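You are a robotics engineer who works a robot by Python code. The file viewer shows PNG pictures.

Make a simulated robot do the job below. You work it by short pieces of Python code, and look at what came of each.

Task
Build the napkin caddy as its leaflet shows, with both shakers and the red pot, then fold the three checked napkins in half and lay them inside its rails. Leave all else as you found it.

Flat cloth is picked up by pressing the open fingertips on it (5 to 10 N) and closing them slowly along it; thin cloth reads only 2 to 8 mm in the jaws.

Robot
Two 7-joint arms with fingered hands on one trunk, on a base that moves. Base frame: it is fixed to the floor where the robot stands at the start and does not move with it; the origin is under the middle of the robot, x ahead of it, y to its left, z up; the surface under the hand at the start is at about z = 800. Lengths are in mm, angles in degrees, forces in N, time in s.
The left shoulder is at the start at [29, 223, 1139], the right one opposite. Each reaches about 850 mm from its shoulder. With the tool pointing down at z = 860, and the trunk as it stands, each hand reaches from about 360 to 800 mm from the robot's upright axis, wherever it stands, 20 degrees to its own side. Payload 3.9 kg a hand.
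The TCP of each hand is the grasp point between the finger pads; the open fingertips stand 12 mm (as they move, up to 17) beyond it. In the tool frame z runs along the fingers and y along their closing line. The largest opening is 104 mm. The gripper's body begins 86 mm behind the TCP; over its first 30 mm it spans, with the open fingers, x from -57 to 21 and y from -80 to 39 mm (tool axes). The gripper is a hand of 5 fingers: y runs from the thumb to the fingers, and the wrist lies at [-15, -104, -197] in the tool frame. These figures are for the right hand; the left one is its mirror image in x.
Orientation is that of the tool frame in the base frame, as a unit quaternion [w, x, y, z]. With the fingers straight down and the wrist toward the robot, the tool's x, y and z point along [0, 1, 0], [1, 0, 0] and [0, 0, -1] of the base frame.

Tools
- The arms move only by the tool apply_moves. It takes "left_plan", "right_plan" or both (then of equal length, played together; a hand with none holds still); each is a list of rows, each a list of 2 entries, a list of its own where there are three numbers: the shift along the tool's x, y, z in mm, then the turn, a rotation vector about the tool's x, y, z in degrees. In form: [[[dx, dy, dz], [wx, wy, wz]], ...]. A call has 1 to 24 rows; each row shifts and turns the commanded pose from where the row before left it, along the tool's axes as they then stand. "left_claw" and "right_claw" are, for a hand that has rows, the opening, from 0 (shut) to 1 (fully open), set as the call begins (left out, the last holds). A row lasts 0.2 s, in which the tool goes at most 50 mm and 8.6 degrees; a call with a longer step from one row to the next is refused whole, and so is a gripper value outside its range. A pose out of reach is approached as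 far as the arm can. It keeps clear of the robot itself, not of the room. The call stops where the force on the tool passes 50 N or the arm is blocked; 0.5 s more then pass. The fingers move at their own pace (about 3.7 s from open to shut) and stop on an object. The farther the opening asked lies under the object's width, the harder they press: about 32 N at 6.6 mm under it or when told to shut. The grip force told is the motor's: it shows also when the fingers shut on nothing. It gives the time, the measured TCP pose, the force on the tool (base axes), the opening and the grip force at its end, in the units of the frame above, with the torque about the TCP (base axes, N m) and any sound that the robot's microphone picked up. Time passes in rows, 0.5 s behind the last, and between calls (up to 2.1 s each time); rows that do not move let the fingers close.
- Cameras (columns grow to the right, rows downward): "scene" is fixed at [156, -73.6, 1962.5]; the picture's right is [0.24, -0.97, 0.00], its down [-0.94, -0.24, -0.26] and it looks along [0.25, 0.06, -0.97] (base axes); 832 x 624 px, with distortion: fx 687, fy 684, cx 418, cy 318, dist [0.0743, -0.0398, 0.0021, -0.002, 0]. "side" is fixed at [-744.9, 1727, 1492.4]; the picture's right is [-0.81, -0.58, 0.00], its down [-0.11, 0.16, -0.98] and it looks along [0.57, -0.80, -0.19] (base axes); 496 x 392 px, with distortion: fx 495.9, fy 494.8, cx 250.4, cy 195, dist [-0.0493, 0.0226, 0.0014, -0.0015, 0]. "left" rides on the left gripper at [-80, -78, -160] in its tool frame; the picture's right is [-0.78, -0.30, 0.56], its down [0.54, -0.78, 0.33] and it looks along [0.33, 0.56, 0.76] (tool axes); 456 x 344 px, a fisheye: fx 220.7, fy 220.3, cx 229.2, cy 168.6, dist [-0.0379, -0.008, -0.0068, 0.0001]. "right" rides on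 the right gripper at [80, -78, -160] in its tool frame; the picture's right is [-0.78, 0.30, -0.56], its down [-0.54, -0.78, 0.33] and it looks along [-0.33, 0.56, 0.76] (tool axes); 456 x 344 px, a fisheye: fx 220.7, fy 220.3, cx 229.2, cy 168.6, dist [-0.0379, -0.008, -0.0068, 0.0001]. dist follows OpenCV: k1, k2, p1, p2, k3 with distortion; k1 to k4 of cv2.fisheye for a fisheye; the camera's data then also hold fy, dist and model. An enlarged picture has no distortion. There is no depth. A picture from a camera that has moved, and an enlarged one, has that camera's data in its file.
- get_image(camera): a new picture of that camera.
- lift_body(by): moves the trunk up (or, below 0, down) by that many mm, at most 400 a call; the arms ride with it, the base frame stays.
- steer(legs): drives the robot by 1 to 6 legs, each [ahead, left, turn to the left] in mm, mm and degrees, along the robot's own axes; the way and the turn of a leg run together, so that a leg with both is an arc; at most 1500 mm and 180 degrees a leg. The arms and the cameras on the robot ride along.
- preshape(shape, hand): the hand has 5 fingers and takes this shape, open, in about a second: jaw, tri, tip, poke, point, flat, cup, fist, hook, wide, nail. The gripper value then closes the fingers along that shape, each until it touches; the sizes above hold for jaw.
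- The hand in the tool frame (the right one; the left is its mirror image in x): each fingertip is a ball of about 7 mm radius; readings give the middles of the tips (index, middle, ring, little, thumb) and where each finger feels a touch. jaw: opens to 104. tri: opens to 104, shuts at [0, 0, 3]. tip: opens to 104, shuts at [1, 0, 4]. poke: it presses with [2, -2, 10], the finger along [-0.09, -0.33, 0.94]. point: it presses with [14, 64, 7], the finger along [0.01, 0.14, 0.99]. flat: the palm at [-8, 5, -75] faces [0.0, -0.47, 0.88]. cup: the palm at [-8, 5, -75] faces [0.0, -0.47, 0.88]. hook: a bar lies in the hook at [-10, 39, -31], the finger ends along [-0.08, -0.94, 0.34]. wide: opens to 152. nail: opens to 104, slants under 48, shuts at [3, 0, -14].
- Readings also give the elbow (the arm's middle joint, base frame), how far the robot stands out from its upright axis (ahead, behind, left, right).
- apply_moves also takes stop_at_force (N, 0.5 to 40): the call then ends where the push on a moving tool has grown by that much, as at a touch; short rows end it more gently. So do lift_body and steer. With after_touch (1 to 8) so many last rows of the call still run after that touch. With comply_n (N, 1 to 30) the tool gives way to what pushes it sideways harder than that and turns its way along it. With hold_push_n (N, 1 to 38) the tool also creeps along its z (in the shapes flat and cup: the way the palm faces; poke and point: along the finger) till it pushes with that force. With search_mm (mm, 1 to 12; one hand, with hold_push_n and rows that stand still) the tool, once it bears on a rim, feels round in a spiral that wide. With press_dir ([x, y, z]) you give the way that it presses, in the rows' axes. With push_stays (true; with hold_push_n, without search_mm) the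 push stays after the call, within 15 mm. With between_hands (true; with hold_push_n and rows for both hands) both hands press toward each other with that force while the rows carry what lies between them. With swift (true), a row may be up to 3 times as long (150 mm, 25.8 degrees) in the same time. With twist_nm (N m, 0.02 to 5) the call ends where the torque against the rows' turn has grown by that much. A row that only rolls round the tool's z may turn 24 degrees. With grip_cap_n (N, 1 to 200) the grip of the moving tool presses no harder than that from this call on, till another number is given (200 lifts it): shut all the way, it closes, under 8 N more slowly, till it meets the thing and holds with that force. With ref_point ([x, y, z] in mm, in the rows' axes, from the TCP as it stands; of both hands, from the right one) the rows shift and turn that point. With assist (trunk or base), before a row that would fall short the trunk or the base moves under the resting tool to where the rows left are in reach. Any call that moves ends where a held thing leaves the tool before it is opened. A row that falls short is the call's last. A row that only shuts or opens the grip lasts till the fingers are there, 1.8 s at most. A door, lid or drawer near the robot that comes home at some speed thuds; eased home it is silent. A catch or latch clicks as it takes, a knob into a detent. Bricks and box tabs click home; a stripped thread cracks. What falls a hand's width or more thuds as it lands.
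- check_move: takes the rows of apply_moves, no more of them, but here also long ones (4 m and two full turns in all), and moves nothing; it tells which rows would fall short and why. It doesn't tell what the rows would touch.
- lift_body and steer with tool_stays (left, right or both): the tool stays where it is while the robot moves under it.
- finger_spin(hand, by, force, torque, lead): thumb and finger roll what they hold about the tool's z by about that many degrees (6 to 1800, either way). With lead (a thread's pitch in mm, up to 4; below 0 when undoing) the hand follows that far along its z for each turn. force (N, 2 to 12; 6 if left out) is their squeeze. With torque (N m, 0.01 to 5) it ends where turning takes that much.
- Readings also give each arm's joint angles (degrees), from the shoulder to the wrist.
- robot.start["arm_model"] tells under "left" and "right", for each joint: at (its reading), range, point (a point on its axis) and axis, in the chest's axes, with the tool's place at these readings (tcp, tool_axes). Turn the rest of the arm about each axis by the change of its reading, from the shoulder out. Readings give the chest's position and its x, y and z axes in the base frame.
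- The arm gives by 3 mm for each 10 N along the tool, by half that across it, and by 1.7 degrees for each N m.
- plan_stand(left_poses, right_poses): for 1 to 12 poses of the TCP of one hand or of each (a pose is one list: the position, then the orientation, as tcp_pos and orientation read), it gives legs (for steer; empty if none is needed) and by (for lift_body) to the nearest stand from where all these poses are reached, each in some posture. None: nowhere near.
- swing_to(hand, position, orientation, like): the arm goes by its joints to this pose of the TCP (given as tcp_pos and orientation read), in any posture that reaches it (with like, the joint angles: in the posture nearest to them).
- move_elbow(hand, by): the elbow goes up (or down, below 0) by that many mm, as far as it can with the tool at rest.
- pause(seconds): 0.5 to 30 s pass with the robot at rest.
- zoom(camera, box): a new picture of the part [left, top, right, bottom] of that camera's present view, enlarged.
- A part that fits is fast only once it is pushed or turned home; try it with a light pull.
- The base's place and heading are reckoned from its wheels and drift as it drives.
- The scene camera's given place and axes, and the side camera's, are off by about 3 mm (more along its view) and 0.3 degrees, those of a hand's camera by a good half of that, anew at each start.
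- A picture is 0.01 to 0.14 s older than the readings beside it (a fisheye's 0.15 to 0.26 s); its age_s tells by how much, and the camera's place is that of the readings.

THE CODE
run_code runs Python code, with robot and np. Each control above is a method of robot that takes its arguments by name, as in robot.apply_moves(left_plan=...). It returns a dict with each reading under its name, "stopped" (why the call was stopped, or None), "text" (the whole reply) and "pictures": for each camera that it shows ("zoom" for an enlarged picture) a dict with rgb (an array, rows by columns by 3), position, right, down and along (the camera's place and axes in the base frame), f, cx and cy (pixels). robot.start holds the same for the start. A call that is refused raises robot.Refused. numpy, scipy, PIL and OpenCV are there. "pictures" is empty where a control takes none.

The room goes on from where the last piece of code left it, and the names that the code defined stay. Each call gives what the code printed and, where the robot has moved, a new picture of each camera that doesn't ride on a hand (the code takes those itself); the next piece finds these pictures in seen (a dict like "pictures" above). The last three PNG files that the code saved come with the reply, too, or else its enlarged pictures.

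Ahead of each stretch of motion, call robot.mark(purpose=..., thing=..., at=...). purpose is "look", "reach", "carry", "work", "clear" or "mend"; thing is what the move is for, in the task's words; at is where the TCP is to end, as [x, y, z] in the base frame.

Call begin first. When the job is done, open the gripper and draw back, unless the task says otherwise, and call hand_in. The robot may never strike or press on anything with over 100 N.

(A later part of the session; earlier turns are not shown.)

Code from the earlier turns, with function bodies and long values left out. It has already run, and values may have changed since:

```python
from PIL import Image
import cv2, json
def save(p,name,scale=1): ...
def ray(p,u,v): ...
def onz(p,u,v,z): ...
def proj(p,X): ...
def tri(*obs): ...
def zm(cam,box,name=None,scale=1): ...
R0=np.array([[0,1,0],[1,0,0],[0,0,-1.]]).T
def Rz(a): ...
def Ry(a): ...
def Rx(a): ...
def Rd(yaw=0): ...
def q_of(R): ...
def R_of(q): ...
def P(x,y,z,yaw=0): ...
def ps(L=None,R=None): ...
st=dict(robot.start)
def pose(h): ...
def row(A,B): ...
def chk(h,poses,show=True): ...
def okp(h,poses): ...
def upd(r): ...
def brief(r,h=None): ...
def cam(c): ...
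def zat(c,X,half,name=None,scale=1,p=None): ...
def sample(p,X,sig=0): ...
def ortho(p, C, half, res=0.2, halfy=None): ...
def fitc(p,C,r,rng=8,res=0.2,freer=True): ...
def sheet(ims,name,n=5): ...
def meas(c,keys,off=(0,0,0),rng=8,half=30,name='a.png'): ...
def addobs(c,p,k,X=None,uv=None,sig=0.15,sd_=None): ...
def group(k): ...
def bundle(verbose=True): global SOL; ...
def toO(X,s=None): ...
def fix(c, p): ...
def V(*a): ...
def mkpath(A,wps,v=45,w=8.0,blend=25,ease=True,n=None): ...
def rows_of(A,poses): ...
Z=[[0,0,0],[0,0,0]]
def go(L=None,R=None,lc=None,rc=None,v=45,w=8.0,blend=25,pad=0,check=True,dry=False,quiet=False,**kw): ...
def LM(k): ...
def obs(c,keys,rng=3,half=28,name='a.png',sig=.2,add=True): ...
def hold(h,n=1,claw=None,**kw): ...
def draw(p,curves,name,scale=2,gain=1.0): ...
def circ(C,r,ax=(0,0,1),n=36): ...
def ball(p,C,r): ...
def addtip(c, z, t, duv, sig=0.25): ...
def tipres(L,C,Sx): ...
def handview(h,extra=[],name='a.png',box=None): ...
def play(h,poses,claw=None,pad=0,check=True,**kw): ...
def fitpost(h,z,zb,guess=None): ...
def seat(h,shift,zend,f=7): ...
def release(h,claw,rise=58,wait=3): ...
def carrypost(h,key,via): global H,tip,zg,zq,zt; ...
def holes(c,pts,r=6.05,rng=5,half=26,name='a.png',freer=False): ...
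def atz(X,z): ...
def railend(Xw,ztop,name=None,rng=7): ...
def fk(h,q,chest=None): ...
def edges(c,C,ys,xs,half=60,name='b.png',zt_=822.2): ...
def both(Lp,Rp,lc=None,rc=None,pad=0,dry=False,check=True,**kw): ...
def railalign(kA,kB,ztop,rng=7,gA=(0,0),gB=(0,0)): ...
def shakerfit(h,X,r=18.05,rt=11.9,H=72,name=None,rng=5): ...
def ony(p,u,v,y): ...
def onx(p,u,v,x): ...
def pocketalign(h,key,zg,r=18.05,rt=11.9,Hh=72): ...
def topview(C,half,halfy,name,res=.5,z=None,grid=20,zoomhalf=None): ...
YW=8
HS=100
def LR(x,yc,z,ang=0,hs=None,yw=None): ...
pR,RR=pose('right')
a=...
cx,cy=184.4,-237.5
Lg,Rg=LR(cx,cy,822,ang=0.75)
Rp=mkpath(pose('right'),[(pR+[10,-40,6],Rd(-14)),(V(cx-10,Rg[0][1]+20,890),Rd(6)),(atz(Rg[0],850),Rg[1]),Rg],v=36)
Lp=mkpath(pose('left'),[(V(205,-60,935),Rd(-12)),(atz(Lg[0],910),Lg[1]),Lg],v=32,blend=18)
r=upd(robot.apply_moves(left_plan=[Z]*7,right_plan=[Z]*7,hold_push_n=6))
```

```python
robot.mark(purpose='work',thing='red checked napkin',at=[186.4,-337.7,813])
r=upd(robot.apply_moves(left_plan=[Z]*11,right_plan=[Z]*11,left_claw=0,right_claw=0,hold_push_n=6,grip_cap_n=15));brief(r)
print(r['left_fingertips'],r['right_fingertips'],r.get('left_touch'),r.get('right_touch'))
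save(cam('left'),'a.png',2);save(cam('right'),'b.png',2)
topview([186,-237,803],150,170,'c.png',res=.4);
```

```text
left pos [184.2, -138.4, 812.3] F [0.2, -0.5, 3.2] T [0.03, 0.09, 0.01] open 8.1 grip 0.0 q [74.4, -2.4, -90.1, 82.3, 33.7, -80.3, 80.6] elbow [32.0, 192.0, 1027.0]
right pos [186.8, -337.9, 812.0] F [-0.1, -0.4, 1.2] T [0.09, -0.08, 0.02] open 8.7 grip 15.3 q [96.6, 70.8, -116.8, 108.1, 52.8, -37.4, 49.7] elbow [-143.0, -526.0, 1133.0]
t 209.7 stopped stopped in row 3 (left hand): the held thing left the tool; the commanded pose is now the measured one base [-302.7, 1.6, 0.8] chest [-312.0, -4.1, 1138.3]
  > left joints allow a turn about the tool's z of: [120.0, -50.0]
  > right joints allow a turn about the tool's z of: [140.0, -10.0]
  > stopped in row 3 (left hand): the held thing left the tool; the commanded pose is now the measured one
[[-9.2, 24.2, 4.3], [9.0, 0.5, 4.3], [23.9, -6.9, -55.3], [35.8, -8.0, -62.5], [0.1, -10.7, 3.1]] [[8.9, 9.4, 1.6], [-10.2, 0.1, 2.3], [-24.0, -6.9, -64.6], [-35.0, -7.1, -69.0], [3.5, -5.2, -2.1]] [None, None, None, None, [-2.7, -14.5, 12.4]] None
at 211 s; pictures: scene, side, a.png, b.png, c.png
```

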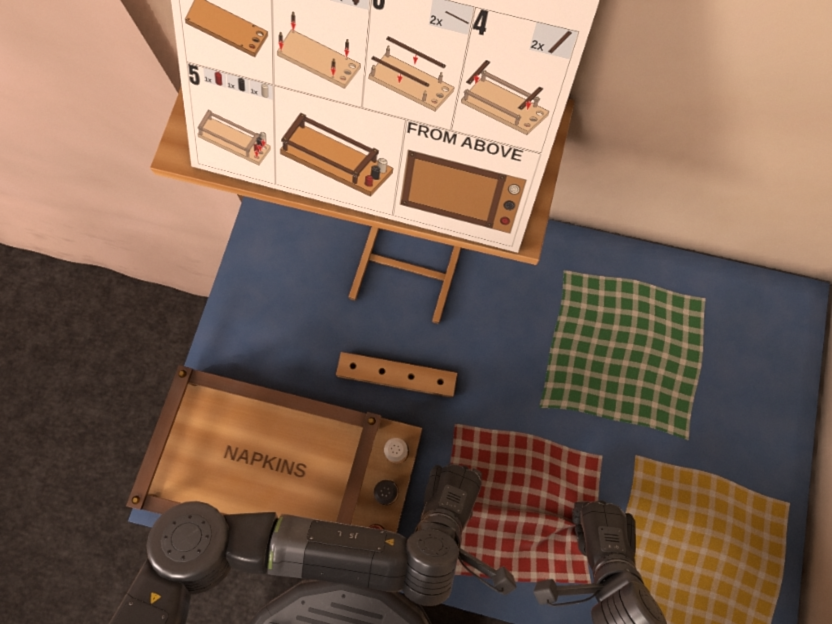

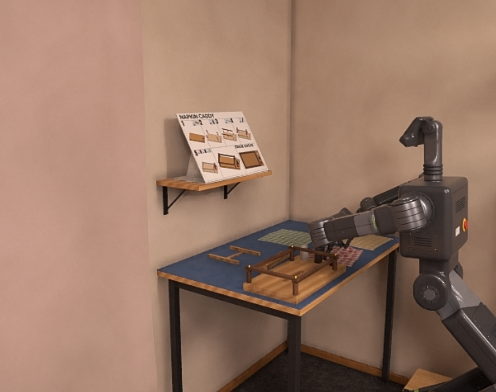

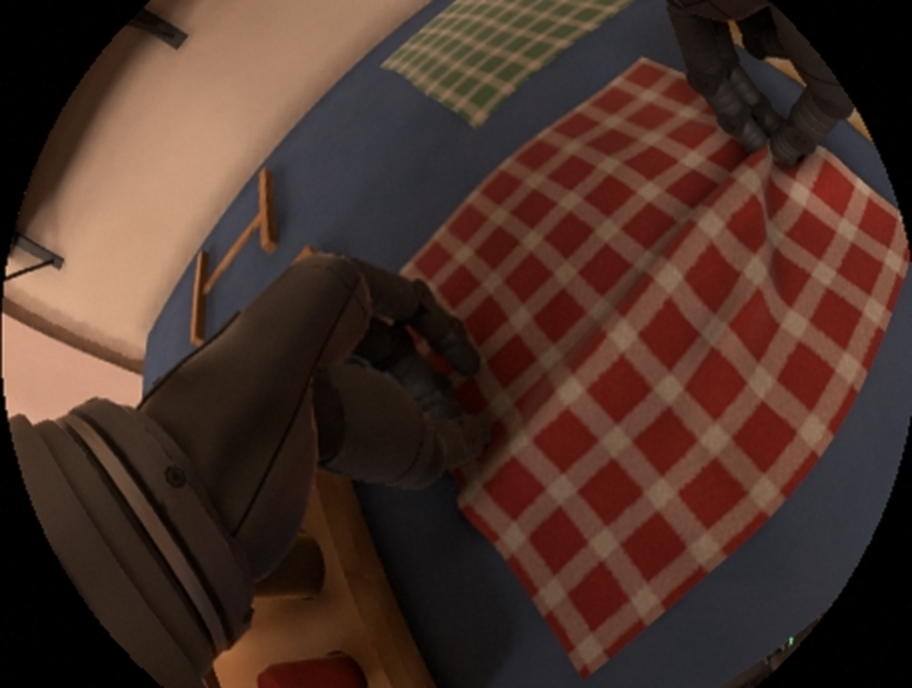

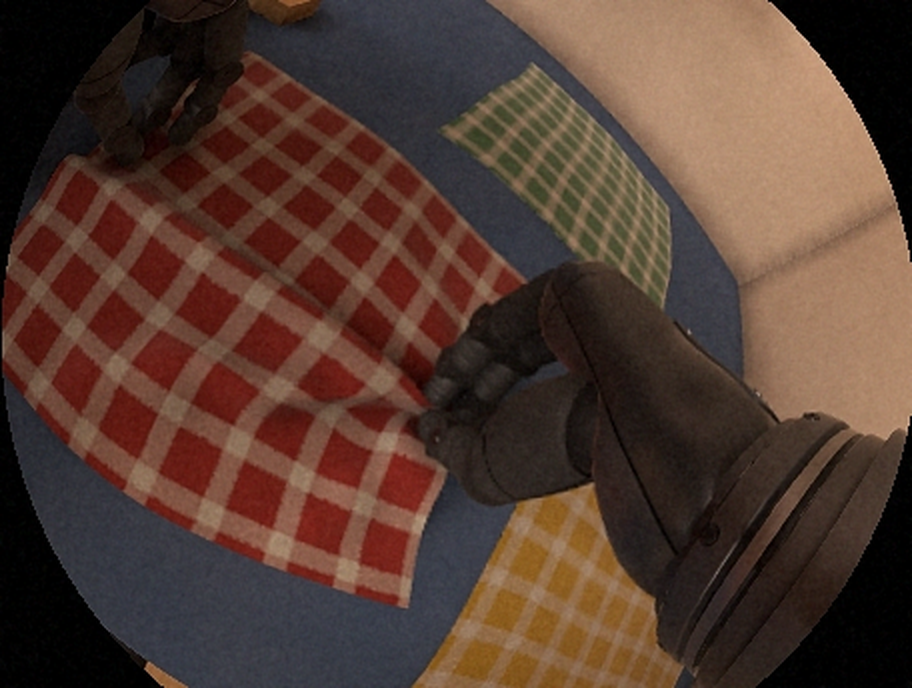

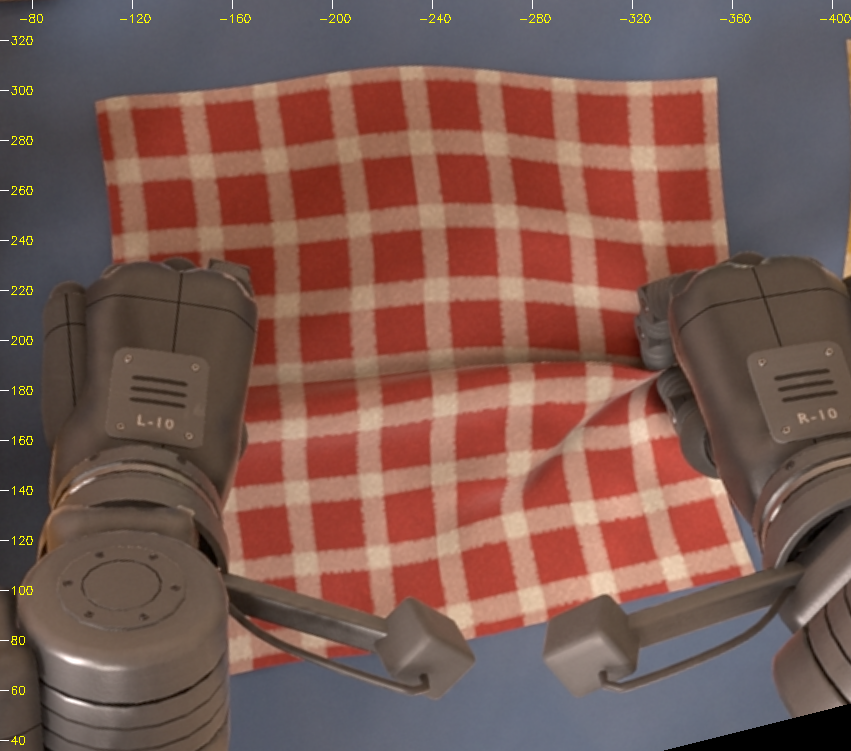

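```python
def gam(p,name,scale=2,g=.6,gain=290):
    Image.fromarray(cv2.resize(np.clip((np.asarray(p['rgb'])/255.)**g*gain,0,255).astype('uint8'),None,fx=scale,fy=scale,interpolation=cv2.INTER_CUBIC)).save(name)
gam(zm('left',[175,150,305,280]),'a.png');gam(zm('right',[160,150,290,280]),'b.png');gam(zm('right',[25,30,125,130]),'c.png')
print(r['text'])
```

```text
time: 209.7
left_tcp_pos: [184.2, -138.4, 812.3]
left_orientation: [0.003, 0.752, 0.659, 0.001]
left_wrist_force: [0.2, -0.5, 3.2]
left_mean force: [1.42, -0.62, 4.28]
left_wrist_torque: [0.03, 0.09, 0.01]
left_opening: 8.1
left_gripper_force: 0.0
left_shape: tri
left_fingertips: [[-9.2, 24.2, 4.3], [9.0, 0.5, 4.3], [23.9, -6.9, -55.3], [35.8, -8.0, -62.5], [0.1, -10.7, 3.1]]
left_touch: [-, -, -, -, [-2.7, -14.5, 12.4]]
left_joint angles: [74.4, -2.4, -90.1, 82.3, 33.7, -80.3, 80.6]
left_elbow: [32.0, 192.0, 1027.0]
right_tcp_pos: [186.8, -337.9, 812.0]
right_orientation: [0.0, 0.65, 0.76, 0.001]
right_wrist_force: [-0.1, -0.4, 1.2]
right_mean force: [-1.23, -0.23, 3.87]
right_wrist_torque: [0.09, -0.08, 0.02]
right_opening: 8.7
right_gripper_force: 15.3
right_shape: tri
right_fingertips: [[8.9, 9.4, 1.6], [-10.2, 0.1, 2.3], [-24.0, -6.9, -64.6], [-35.0, -7.1, -69.0], [3.5, -5.2, -2.1]]
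right_joint angles: [96.6, 70.8, -116.8, 108.1, 52.8, -37.4, 49.7]
right_elbow: [-143.0, -526.0, 1133.0]
left joints allow a turn about the tool's z of: [120.0, -50.0]
right joints allow a turn about the tool's z of: [140.0, -10.0]
trunk travel left (down, up): [-253.0, 138.0]
robot x, y, heading: [-302.7, 1.6, 0.8]
stands out: [540.0, 390.0, 280.0, 600.0]
chest position: [-312.0, -4.1, 1138.3]
chest axes: [[0.9974, 0.0116, -0.0707], [-0.0114, 0.9999, 0.0022], [0.0707, -0.0014, 0.9975]]
stopped in row 3 (left hand): the held thing left the tool; the commanded pose is now the measured one
at 211 s; pictures: a.png, b.png, c.png
```

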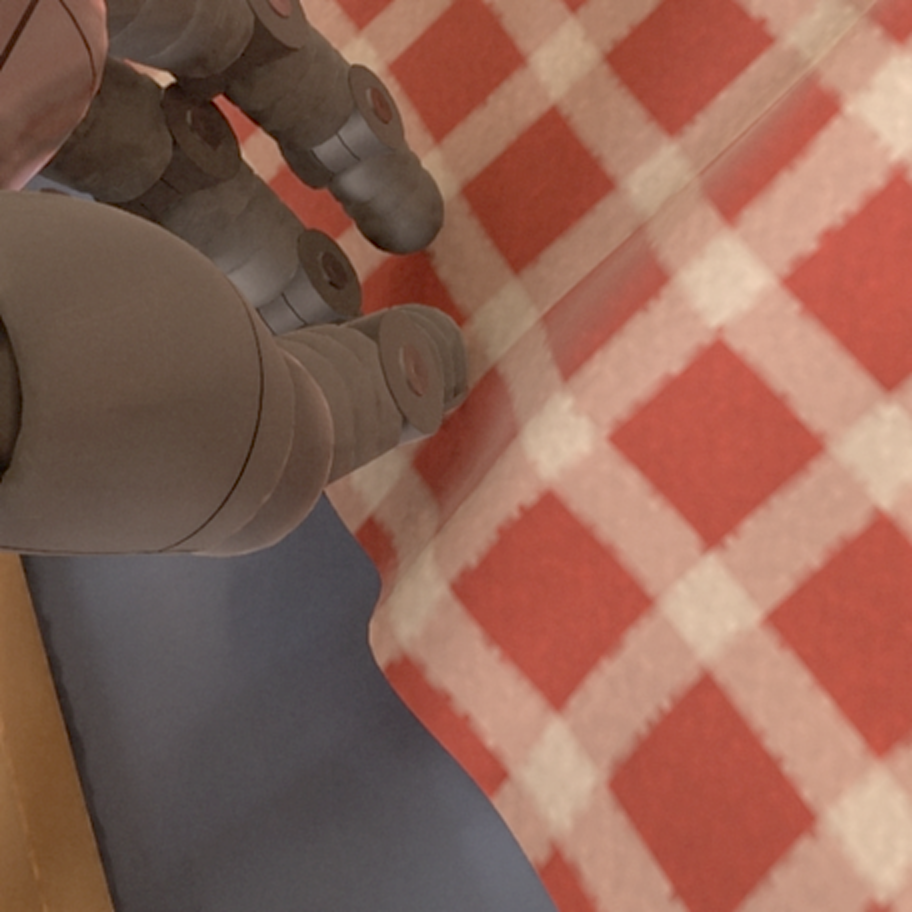

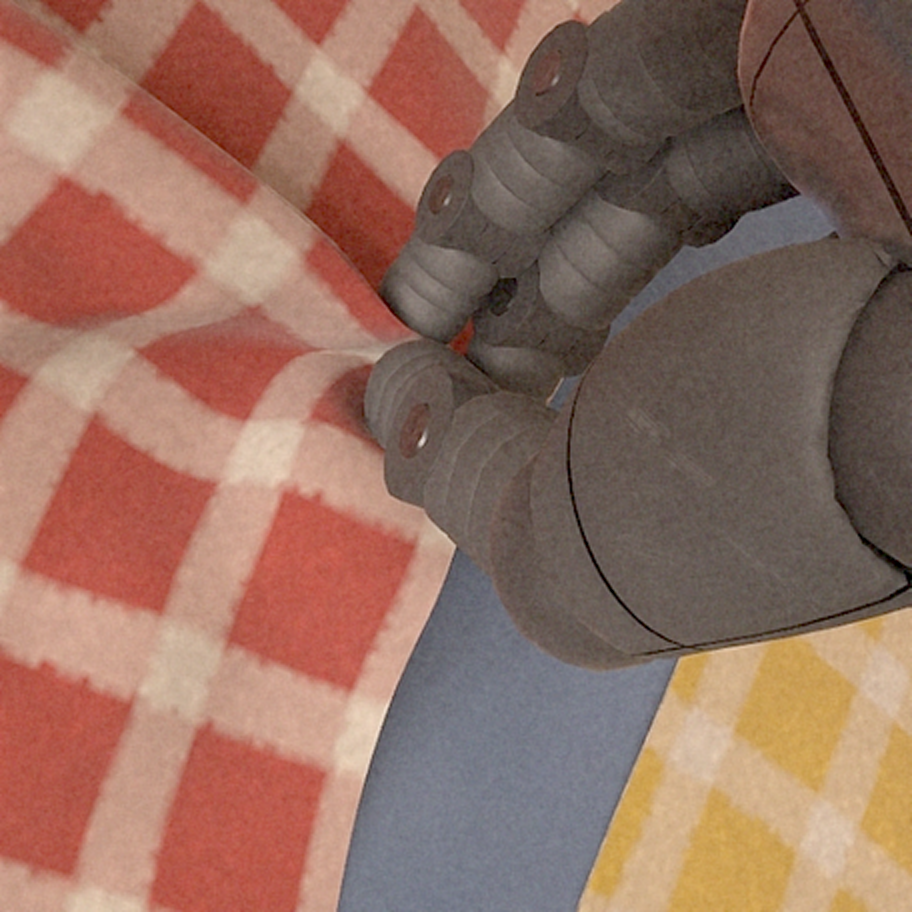

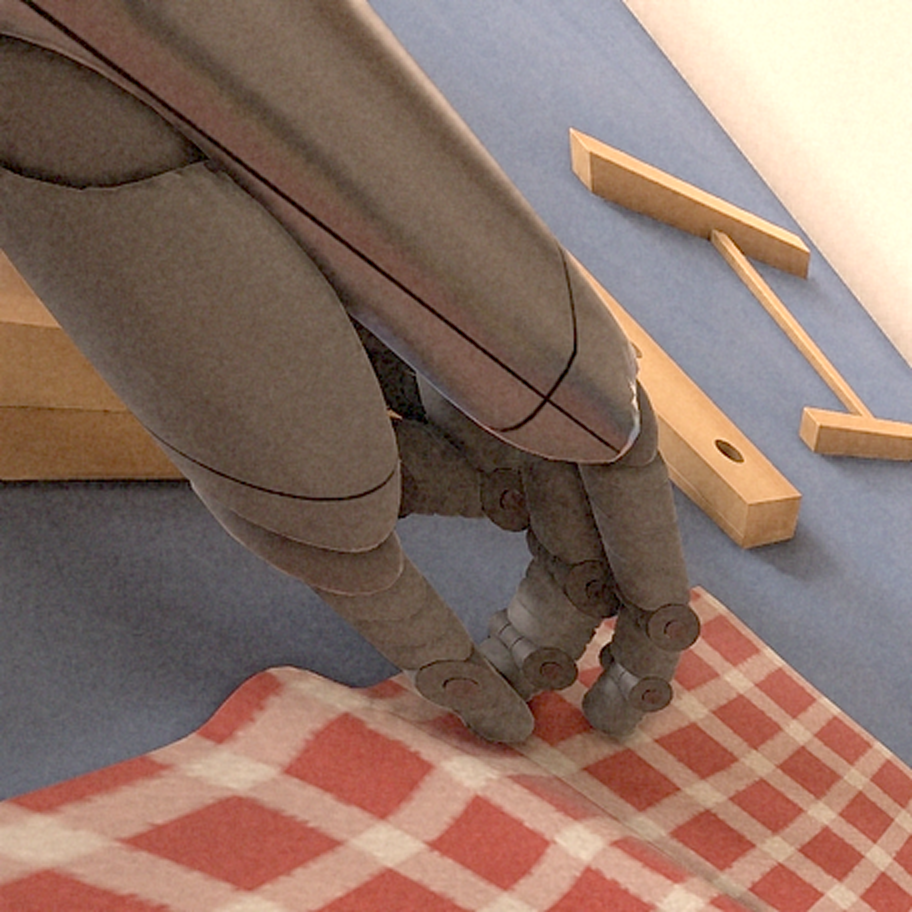

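```python
robot.mark(purpose='mend',thing='red checked napkin',at=[186.4,-337.7,813])
rows=[[[0,0,0],[.25,0,0]]]*8+[Z]*2
r=upd(robot.apply_moves(left_plan=rows,right_plan=rows,left_claw=.48,right_claw=.48,hold_push_n=4));brief(r)
print(r['left_fingertips'],r['right_fingertips'],r.get('left_touch'),r.get('right_touch'))
save(cam('left'),'a.png',2);save(cam('right'),'b.png',2)
topview([186,-237,803],150,170,'c.png',res=.4);
```

```text
left pos [183.9, -137.8, 812.7] F [1.1, 0.2, 4.7] T [0.02, -0.08, 0.04] open 49.9 grip 0.1 q [74.4, -2.6, -89.3, 81.2, 35.3, -80.3, 79.3] elbow [32.0, 190.0, 1027.0]
right pos [185.9, -337.2, 813.9] F [-3.3, -0.8, 5.2] T [0.09, -0.19, 0.01] open 49.0 grip 0.0 q [97.4, 70.2, -116.9, 107.3, 56.0, -38.4, 47.5] elbow [-139.0, -525.0, 1135.0]
t 213.2 stopped None base [-302.8, 1.7, 0.7] chest [-313.2, -3.7, 1138.4]
  > left joints allow a turn about the tool's z of: [120.0, -50.0]
  > right joints allow a turn about the tool's z of: [150.0, -10.0]
[[-8.6, 32.3, 4.1], [8.5, 33.2, 4.3], [23.8, -7.4, -54.2], [35.8, -8.0, -62.5], [0.3, -33.8, 2.9]] [[8.7, 33.4, 4.2], [-9.1, 30.6, 3.9], [-24.9, -7.8, -55.1], [-36.9, -7.9, -62.5], [-0.3, -32.6, 3.1]] None None
at 213 s; pictures: scene, side, a.png, b.png, c.png
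```

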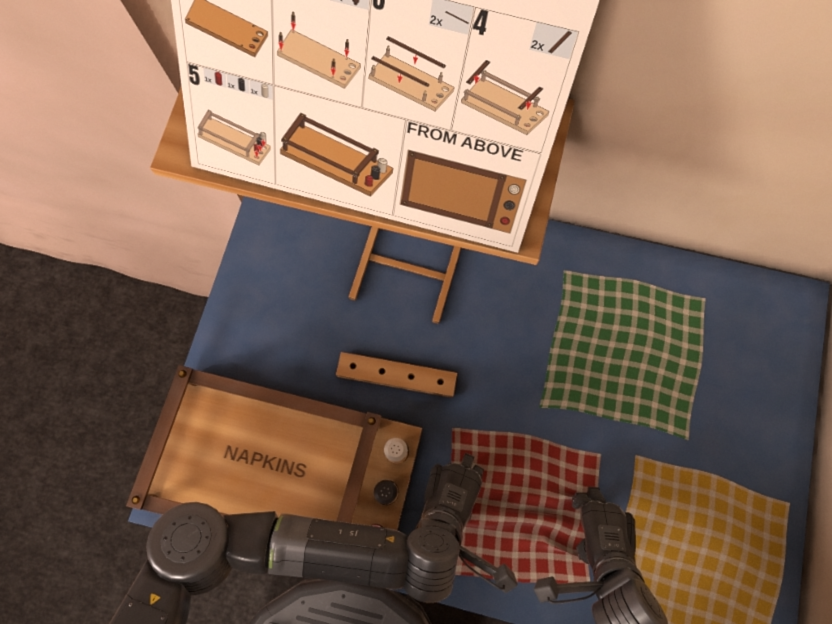

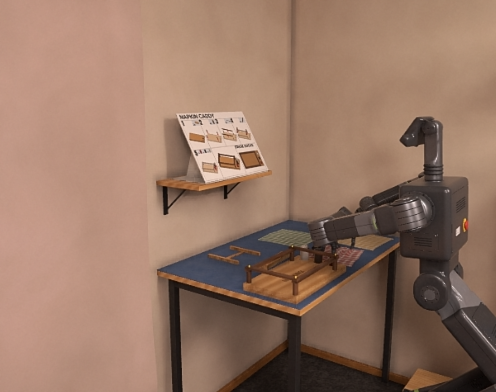

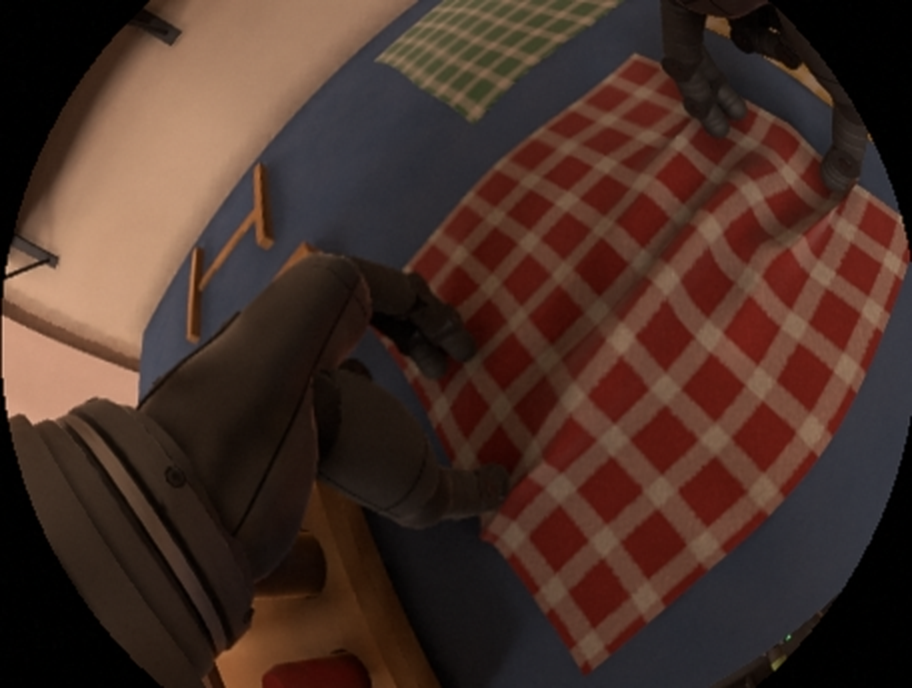

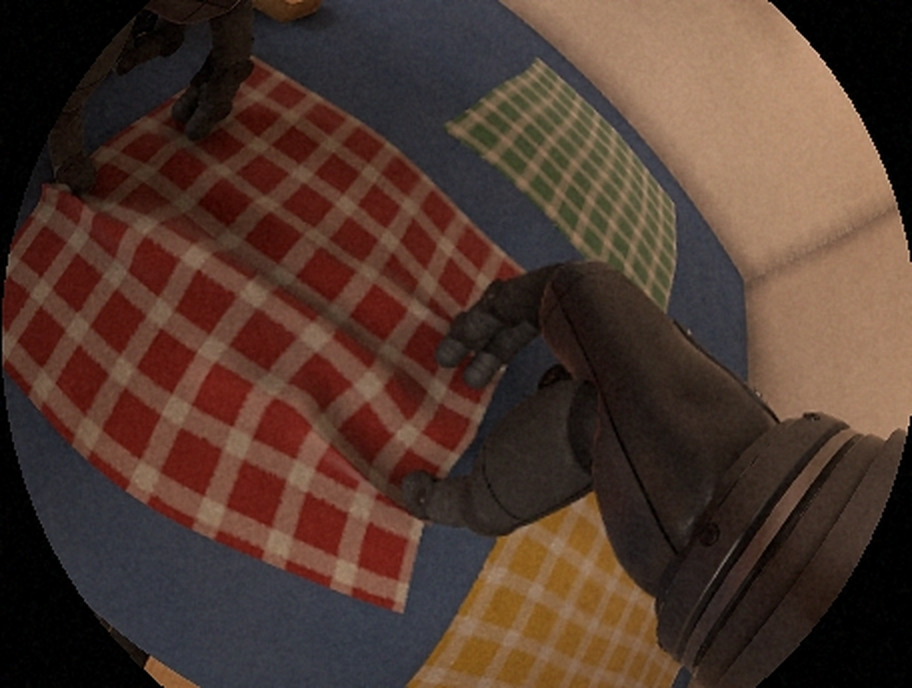

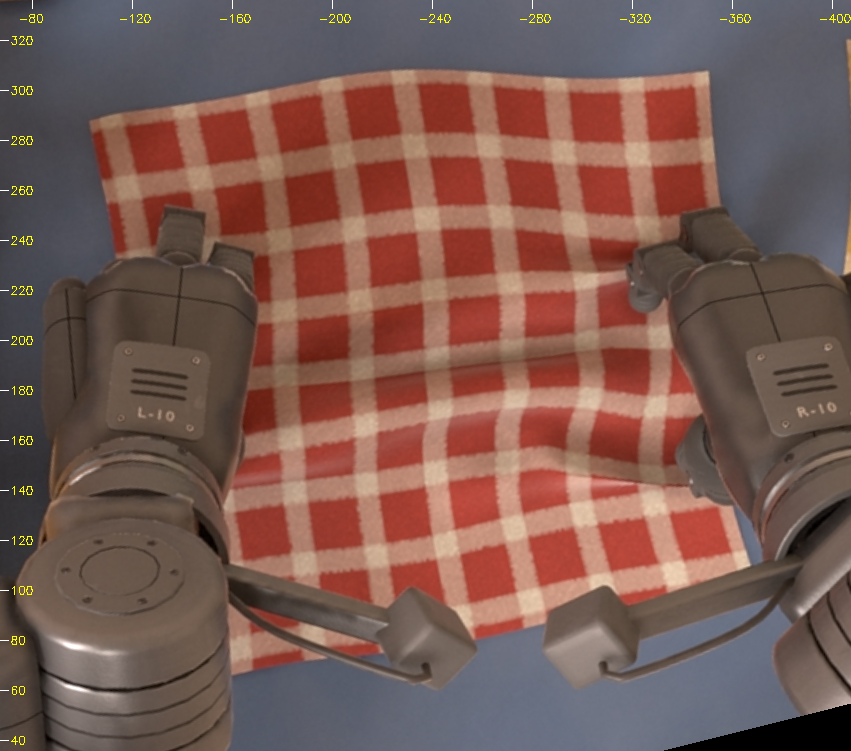

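```python
print(st.keys() if hasattr(st,'keys') else type(st))
for h in ('left','right'):
    print(h, pose(h))
topview([186,-237,803],170,190,'c.png',res=.4)
pl=cam('left'); pr=cam('right')
gam(pl,'l.png'); gam(pr,'r.png')
```

```text
dict_keys(['stopped', 'text', 'time', 'left_tcp_pos', 'left_orientation', 'left_wrist_force', 'left_wrist_torque', 'left_opening', 'left_gripper_force', 'left_shape', 'left_fingertips', 'left_joint angles', 'left_elbow', 'right_tcp_pos', 'right_orientation', 'right_wrist_force', 'right_wrist_torque', 'right_opening', 'right_gripper_force', 'right_shape', 'right_fingertips', 'right_joint angles', 'right_elbow', 'trunk travel left (down, up)', 'robot x, y, heading', 'stands out', 'chest position', 'chest axes', 'pictures', 'arm_model', "left joints allow a turn about the tool's z of", "right joints allow a turn about the tool's z of", 'left_mean force', 'right_mean force', 'right_touch', 'left_touch', 'stopped in row 11 (left hand)', 'stopped in row 8 (right hand)', 'stopped in row 4 (left hand)', 'stopped in row 7 (left hand)', 'stopped in row 10 (right hand)', 'stopped in row 10 (left hand)', 'stopped in row 3 (left hand)'])
left (array([ 183.9, -137.8,  812.7]), array([[ 0.13,  0.99, -0.02],
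       [ 0.99, -0.13,  0.  ],
       [-0.  , -0.02, -1.  ]]))
right (array([ 185.9, -337.2,  813.9]), array([[-0.16,  0.99, -0.02],
       [ 0.99,  0.16,  0.  ],
       [ 0.  , -0.02, -1.  ]]))
at 213 s; pictures: c.png, l.png, r.png
```

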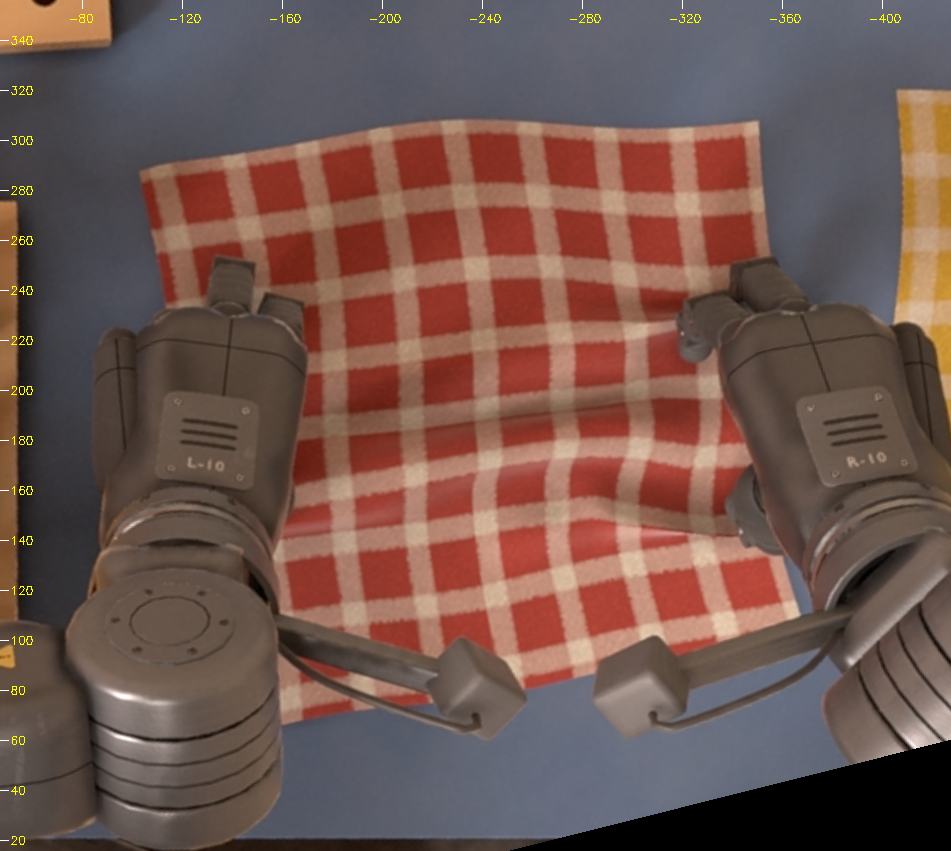

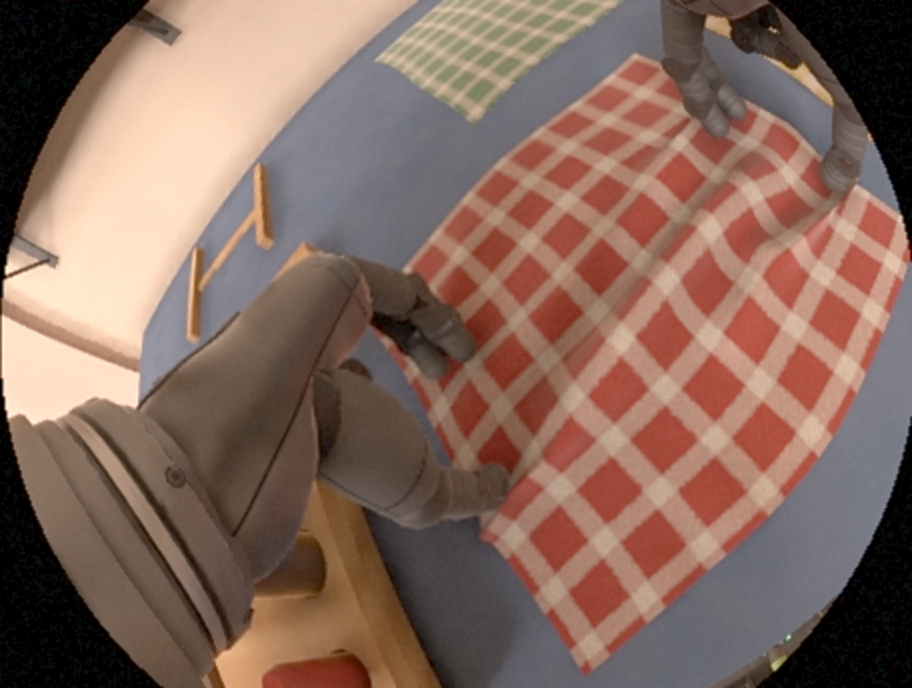

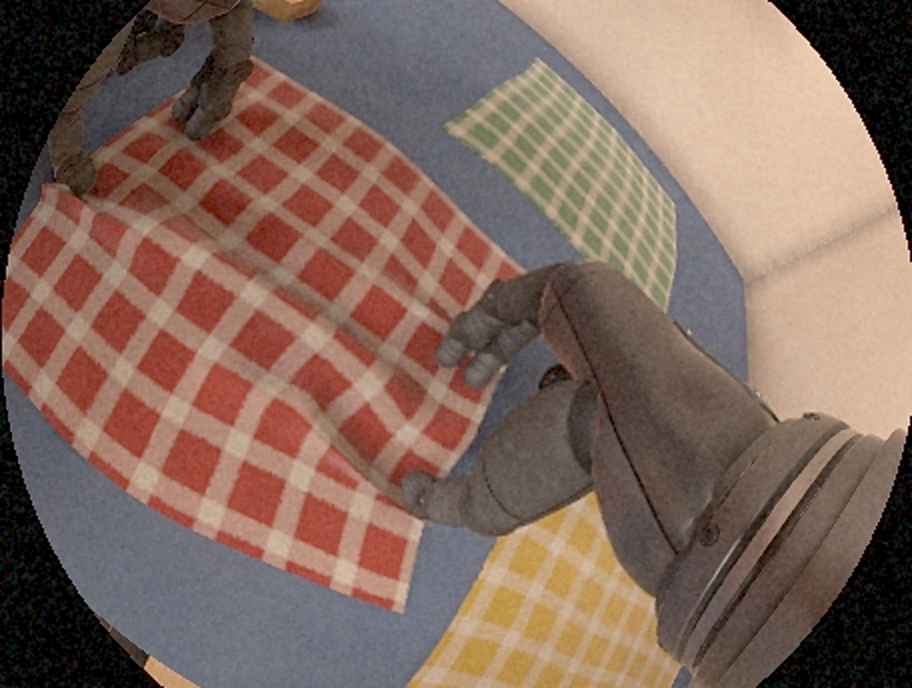

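```python
print(st['left_fingertips'],st['right_fingertips'])
print(st['left_wrist_force'],st['right_wrist_force'])
for nm,p,c in (('l',pl,'left'),('r',pr,'right')):
    pf=fix(c,p)
    im=np.clip((ortho(pf,V(186,-237,802),150,.5,170)/255)**.7*275,0,255).astype('uint8').copy()
    C=V(186,-237,802);half=150;halfy=170;res=.5;grid=20
    for x in np.arange(np.ceil((C[0]-half)/grid)*grid,C[0]+half,grid):
        i=int(round((C[0]+half-x)/res));cv2.line(im,(0,i),(8,i),(255,255,255));cv2.putText(im,str(int(x)),(10,i+4),0,.38,(255,255,0))
    for y in np.arange(np.ceil((C[1]-halfy)/(2*grid))*2*grid,C[1]+halfy,2*grid):
        j=int(round((C[1]+halfy-y)/res));cv2.line(im,(j,0),(j,8),(255,255,255));cv2.putText(im,str(int(y)),(j-14,22),0,.38,(255,255,0))
    Image.fromarray(im).save(nm+'.png')
def LR2(xl,yl,xr,yr,z,yw=2,roll=3,pitch=0):
    ang=np.degrees(np.arctan2(xr-xl,yl-yr))
    RL=Rz(ang-yw)@Rx(-roll)@R0@Rx(pitch); RR=Rz(ang+yw)@Rx(roll)@R0@Rx(pitch)
    return (V(xl,yl,z),RL),(V(xr,yr,z),RR)
for yw,roll,hs in ((2,3,100),(0,3,100),(0,2,103),(0,0,105),(0,0,108),(3,0,104)):
    L,R=LR2(180,-237+hs,201,-237-hs,830,yw,roll)
    cl=L[0]+L[1]@V(-80,-78,-160);cr=R[0]+R[1]@V(80,-78,-160)
    print(yw,roll,hs,np.linalg.norm(cl-cr).round(1))
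    go(L=[L],R=[R],dry=True)
```

```text
[[-8.6, 32.3, 4.1], [8.5, 33.2, 4.3], [23.8, -7.4, -54.2], [35.8, -8.0, -62.5], [0.3, -33.8, 2.9]] [[8.7, 33.4, 4.2], [-9.1, 30.6, 3.9], [-24.9, -7.8, -55.1], [-36.9, -7.9, -62.5], [-0.3, -32.6, 3.1]]
[1.1, 0.2, 4.7] [-3.3, -0.8, 5.2]
2 3 100 63.6
CHECK 3 every row is in reach
left fingertips at the last pose, as now bent (base frame): [[213.0, -144.0, 824.0], [213.0, -126.0, 823.0], [172.0, -111.0, 881.0], [170.0, -99.0, 888.0], [147.0, -140.0, 825.0]]
right fingertips at the last pose, as now bent (base frame): [[234.0, -323.0, 824.0], [234.0, -341.0, 823.0], [199.0, -365.0, 881.0], [200.0, -378.0, 888.0], [169.0, -341.0, 825.0]]
0 3 100 58.1
CHECK 3 every row is in reach
left fingertips at the last pose, as now bent (base frame): [[213.0, -143.0, 824.0], [212.0, -125.0, 823.0], [171.0, -112.0, 881.0], [169.0, -99.0, 888.0], [147.0, -141.0, 825.0]]
right fingertips at the last pose, as now bent (base frame): [[235.0, -324.0, 824.0], [234.0, -342.0, 823.0], [198.0, -365.0, 881.0], [199.0, -377.0, 888.0], [169.0, -340.0, 825.0]]
0 2 103 58.3
CHECK 3 every row is in reach
left fingertips at the last pose, as now bent (base frame): [[213.0, -140.0, 824.0], [212.0, -122.0, 823.0], [171.0, -109.0, 882.0], [169.0, -97.0, 888.0], [147.0, -138.0, 825.0]]
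right fingertips at the last pose, as now bent (base frame): [[235.0, -328.0, 824.0], [234.0, -346.0, 823.0], [198.0, -367.0, 882.0], [198.0, -380.0, 889.0], [169.0, -343.0, 825.0]]
0 0 105 51.0
CHECK 3 every row is in reach
left fingertips at the last pose, as now bent (base frame): [[213.0, -138.0, 823.0], [212.0, -120.0, 823.0], [172.0, -109.0, 883.0], [169.0, -98.0, 890.0], [148.0, -136.0, 825.0]]
right fingertips at the last pose, as now bent (base frame): [[235.0, -330.0, 823.0], [234.0, -348.0, 823.0], [198.0, -367.0, 883.0], [198.0, -379.0, 890.0], [169.0, -345.0, 825.0]]
0 0 108 57.0
CHECK 3 every row is in reach
left fingertips at the last pose, as now bent (base frame): [[213.0, -135.0, 823.0], [212.0, -117.0, 823.0], [172.0, -106.0, 883.0], [170.0, -95.0, 890.0], [148.0, -133.0, 825.0]]
right fingertips at the last pose, as now bent (base frame): [[235.0, -333.0, 823.0], [234.0, -351.0, 823.0], [198.0, -370.0, 883.0], [198.0, -382.0, 890.0], [169.0, -348.0, 825.0]]
3 0 104 57.4
CHECK 3 every row is in reach
left fingertips at the last pose, as now bent (base frame): [[213.0, -141.0, 823.0], [213.0, -123.0, 823.0], [173.0, -110.0, 883.0], [171.0, -98.0, 890.0], [147.0, -135.0, 825.0]]
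right fingertips at the last pose, as now bent (base frame): [[234.0, -327.0, 823.0], [234.0, -345.0, 823.0], [199.0, -366.0, 883.0], [200.0, -378.0, 890.0], [169.0, -346.0, 825.0]]
at 213 s; pictures: scene, side, l.png, r.png
```

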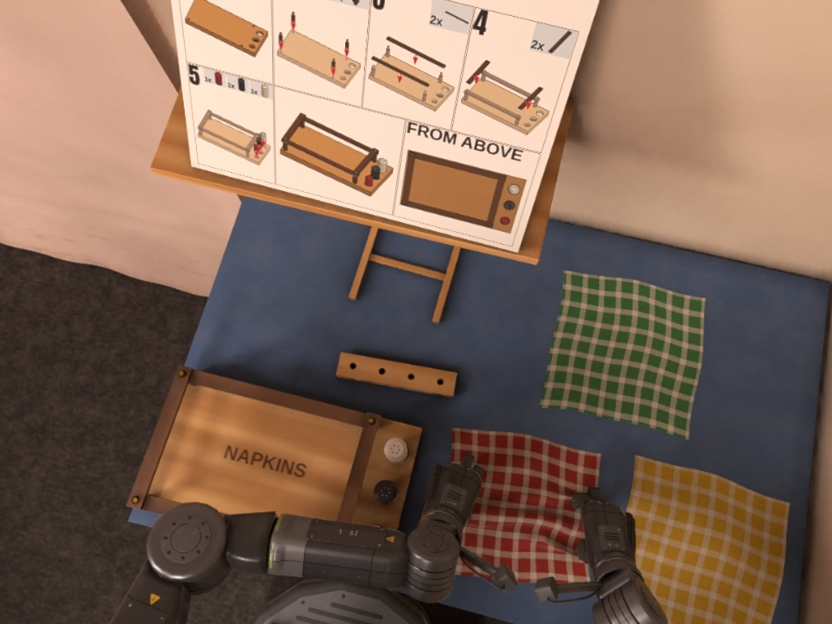

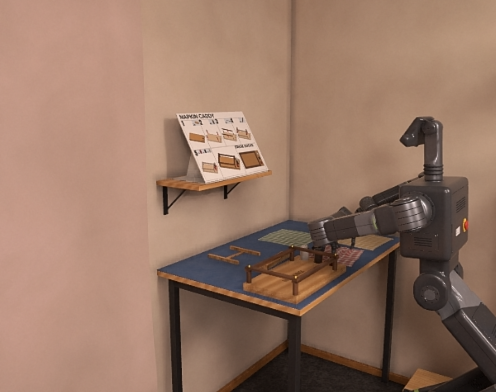

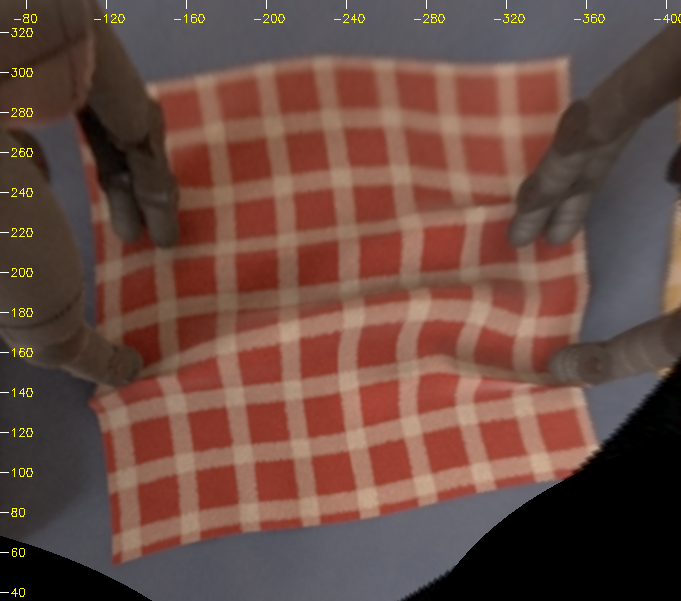

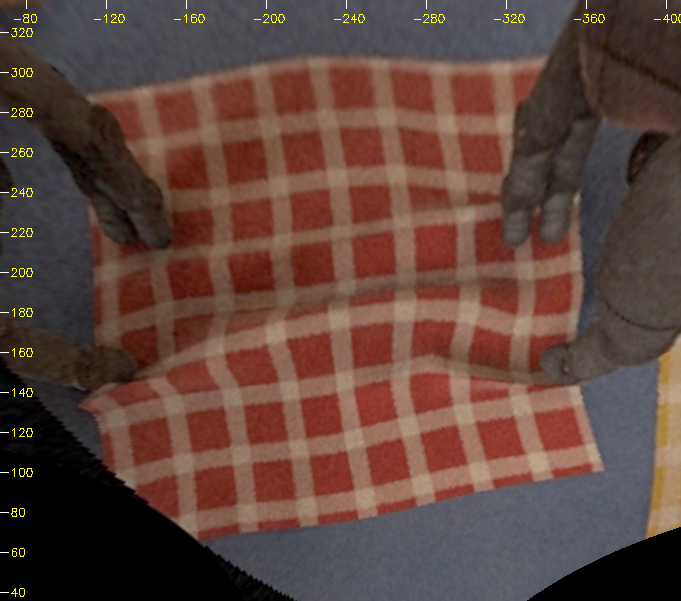

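```python
def RT(h,yaw=0,roll=0,pitch=0):
    s=-1 if h=='left' else 1
    return Rz(yaw)@Rx(s*roll)@R0@Rx(pitch)
RL=RT('left',-12,0,5); RR=RT('right',12,0,5)
pL,_=pose('left'); pR,_=pose('right')
L=[(pL+V(3,0,22),RT('left',-8,0,3)),(V(213,-132,835),RL),(V(214,-132,823),RL)]
R=[(pR+V(3,0,22),RT('right',10,0,3)),(V(226,-322,835),RR),(V(227,-322,823),RR)]
robot.mark(purpose='mend',thing='red checked napkin',at=[214,-132,823])
r=go(L=L,R=R,lc=1,rc=1,v=14,blend=10,pad=2,grip_cap_n=200)
print(r['left_fingertips'],r['right_fingertips'])
topview([186,-237,803],170,190,'c.png',res=.5)
pl=cam('left'); pr=cam('right')
gam(pl,'l.png'); gam(pr,'r.png')
```

```text
left pos [214.3, -132.1, 820.9] F [0.7, -0.2, 0.3] T [0.03, 0.11, 0.01] open 96.9 grip 0.1 q [75.9, -2.8, -85.5, 73.3, 42.7, -75.8, 66.7] elbow [34.9, 190.0, 1037.0]
right pos [228.0, -321.8, 820.5] F [-0.1, -0.3, -0.1] T [0.07, -0.02, 0.02] open 102.9 grip 0.0 q [98.1, 61.2, -115.0, 96.8, 70.1, -40.8, 35.5] elbow [-94.0, -500.0, 1140.0]
t 215.3 stopped None base [-302.7, 1.6, 0.8] chest [-311.2, -4.0, 1138.4]
  > left joints allow a turn about the tool's z of: [90.0, -50.0]
  > right joints allow a turn about the tool's z of: [180.0, -120.0]
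[[-7.5, 54.9, 3.9], [7.9, 59.5, 3.9], [23.8, -7.4, -54.2], [35.8, -8.0, -62.5], [0.3, -58.9, 2.2]] [[9.6, 57.1, 2.5], [-7.9, 58.6, 4.5], [-24.9, -7.8, -55.1], [-36.9, -7.9, -62.5], [0.3, -59.4, 1.6]]
at 218 s; pictures: scene, side, c.png, l.png, r.png
```

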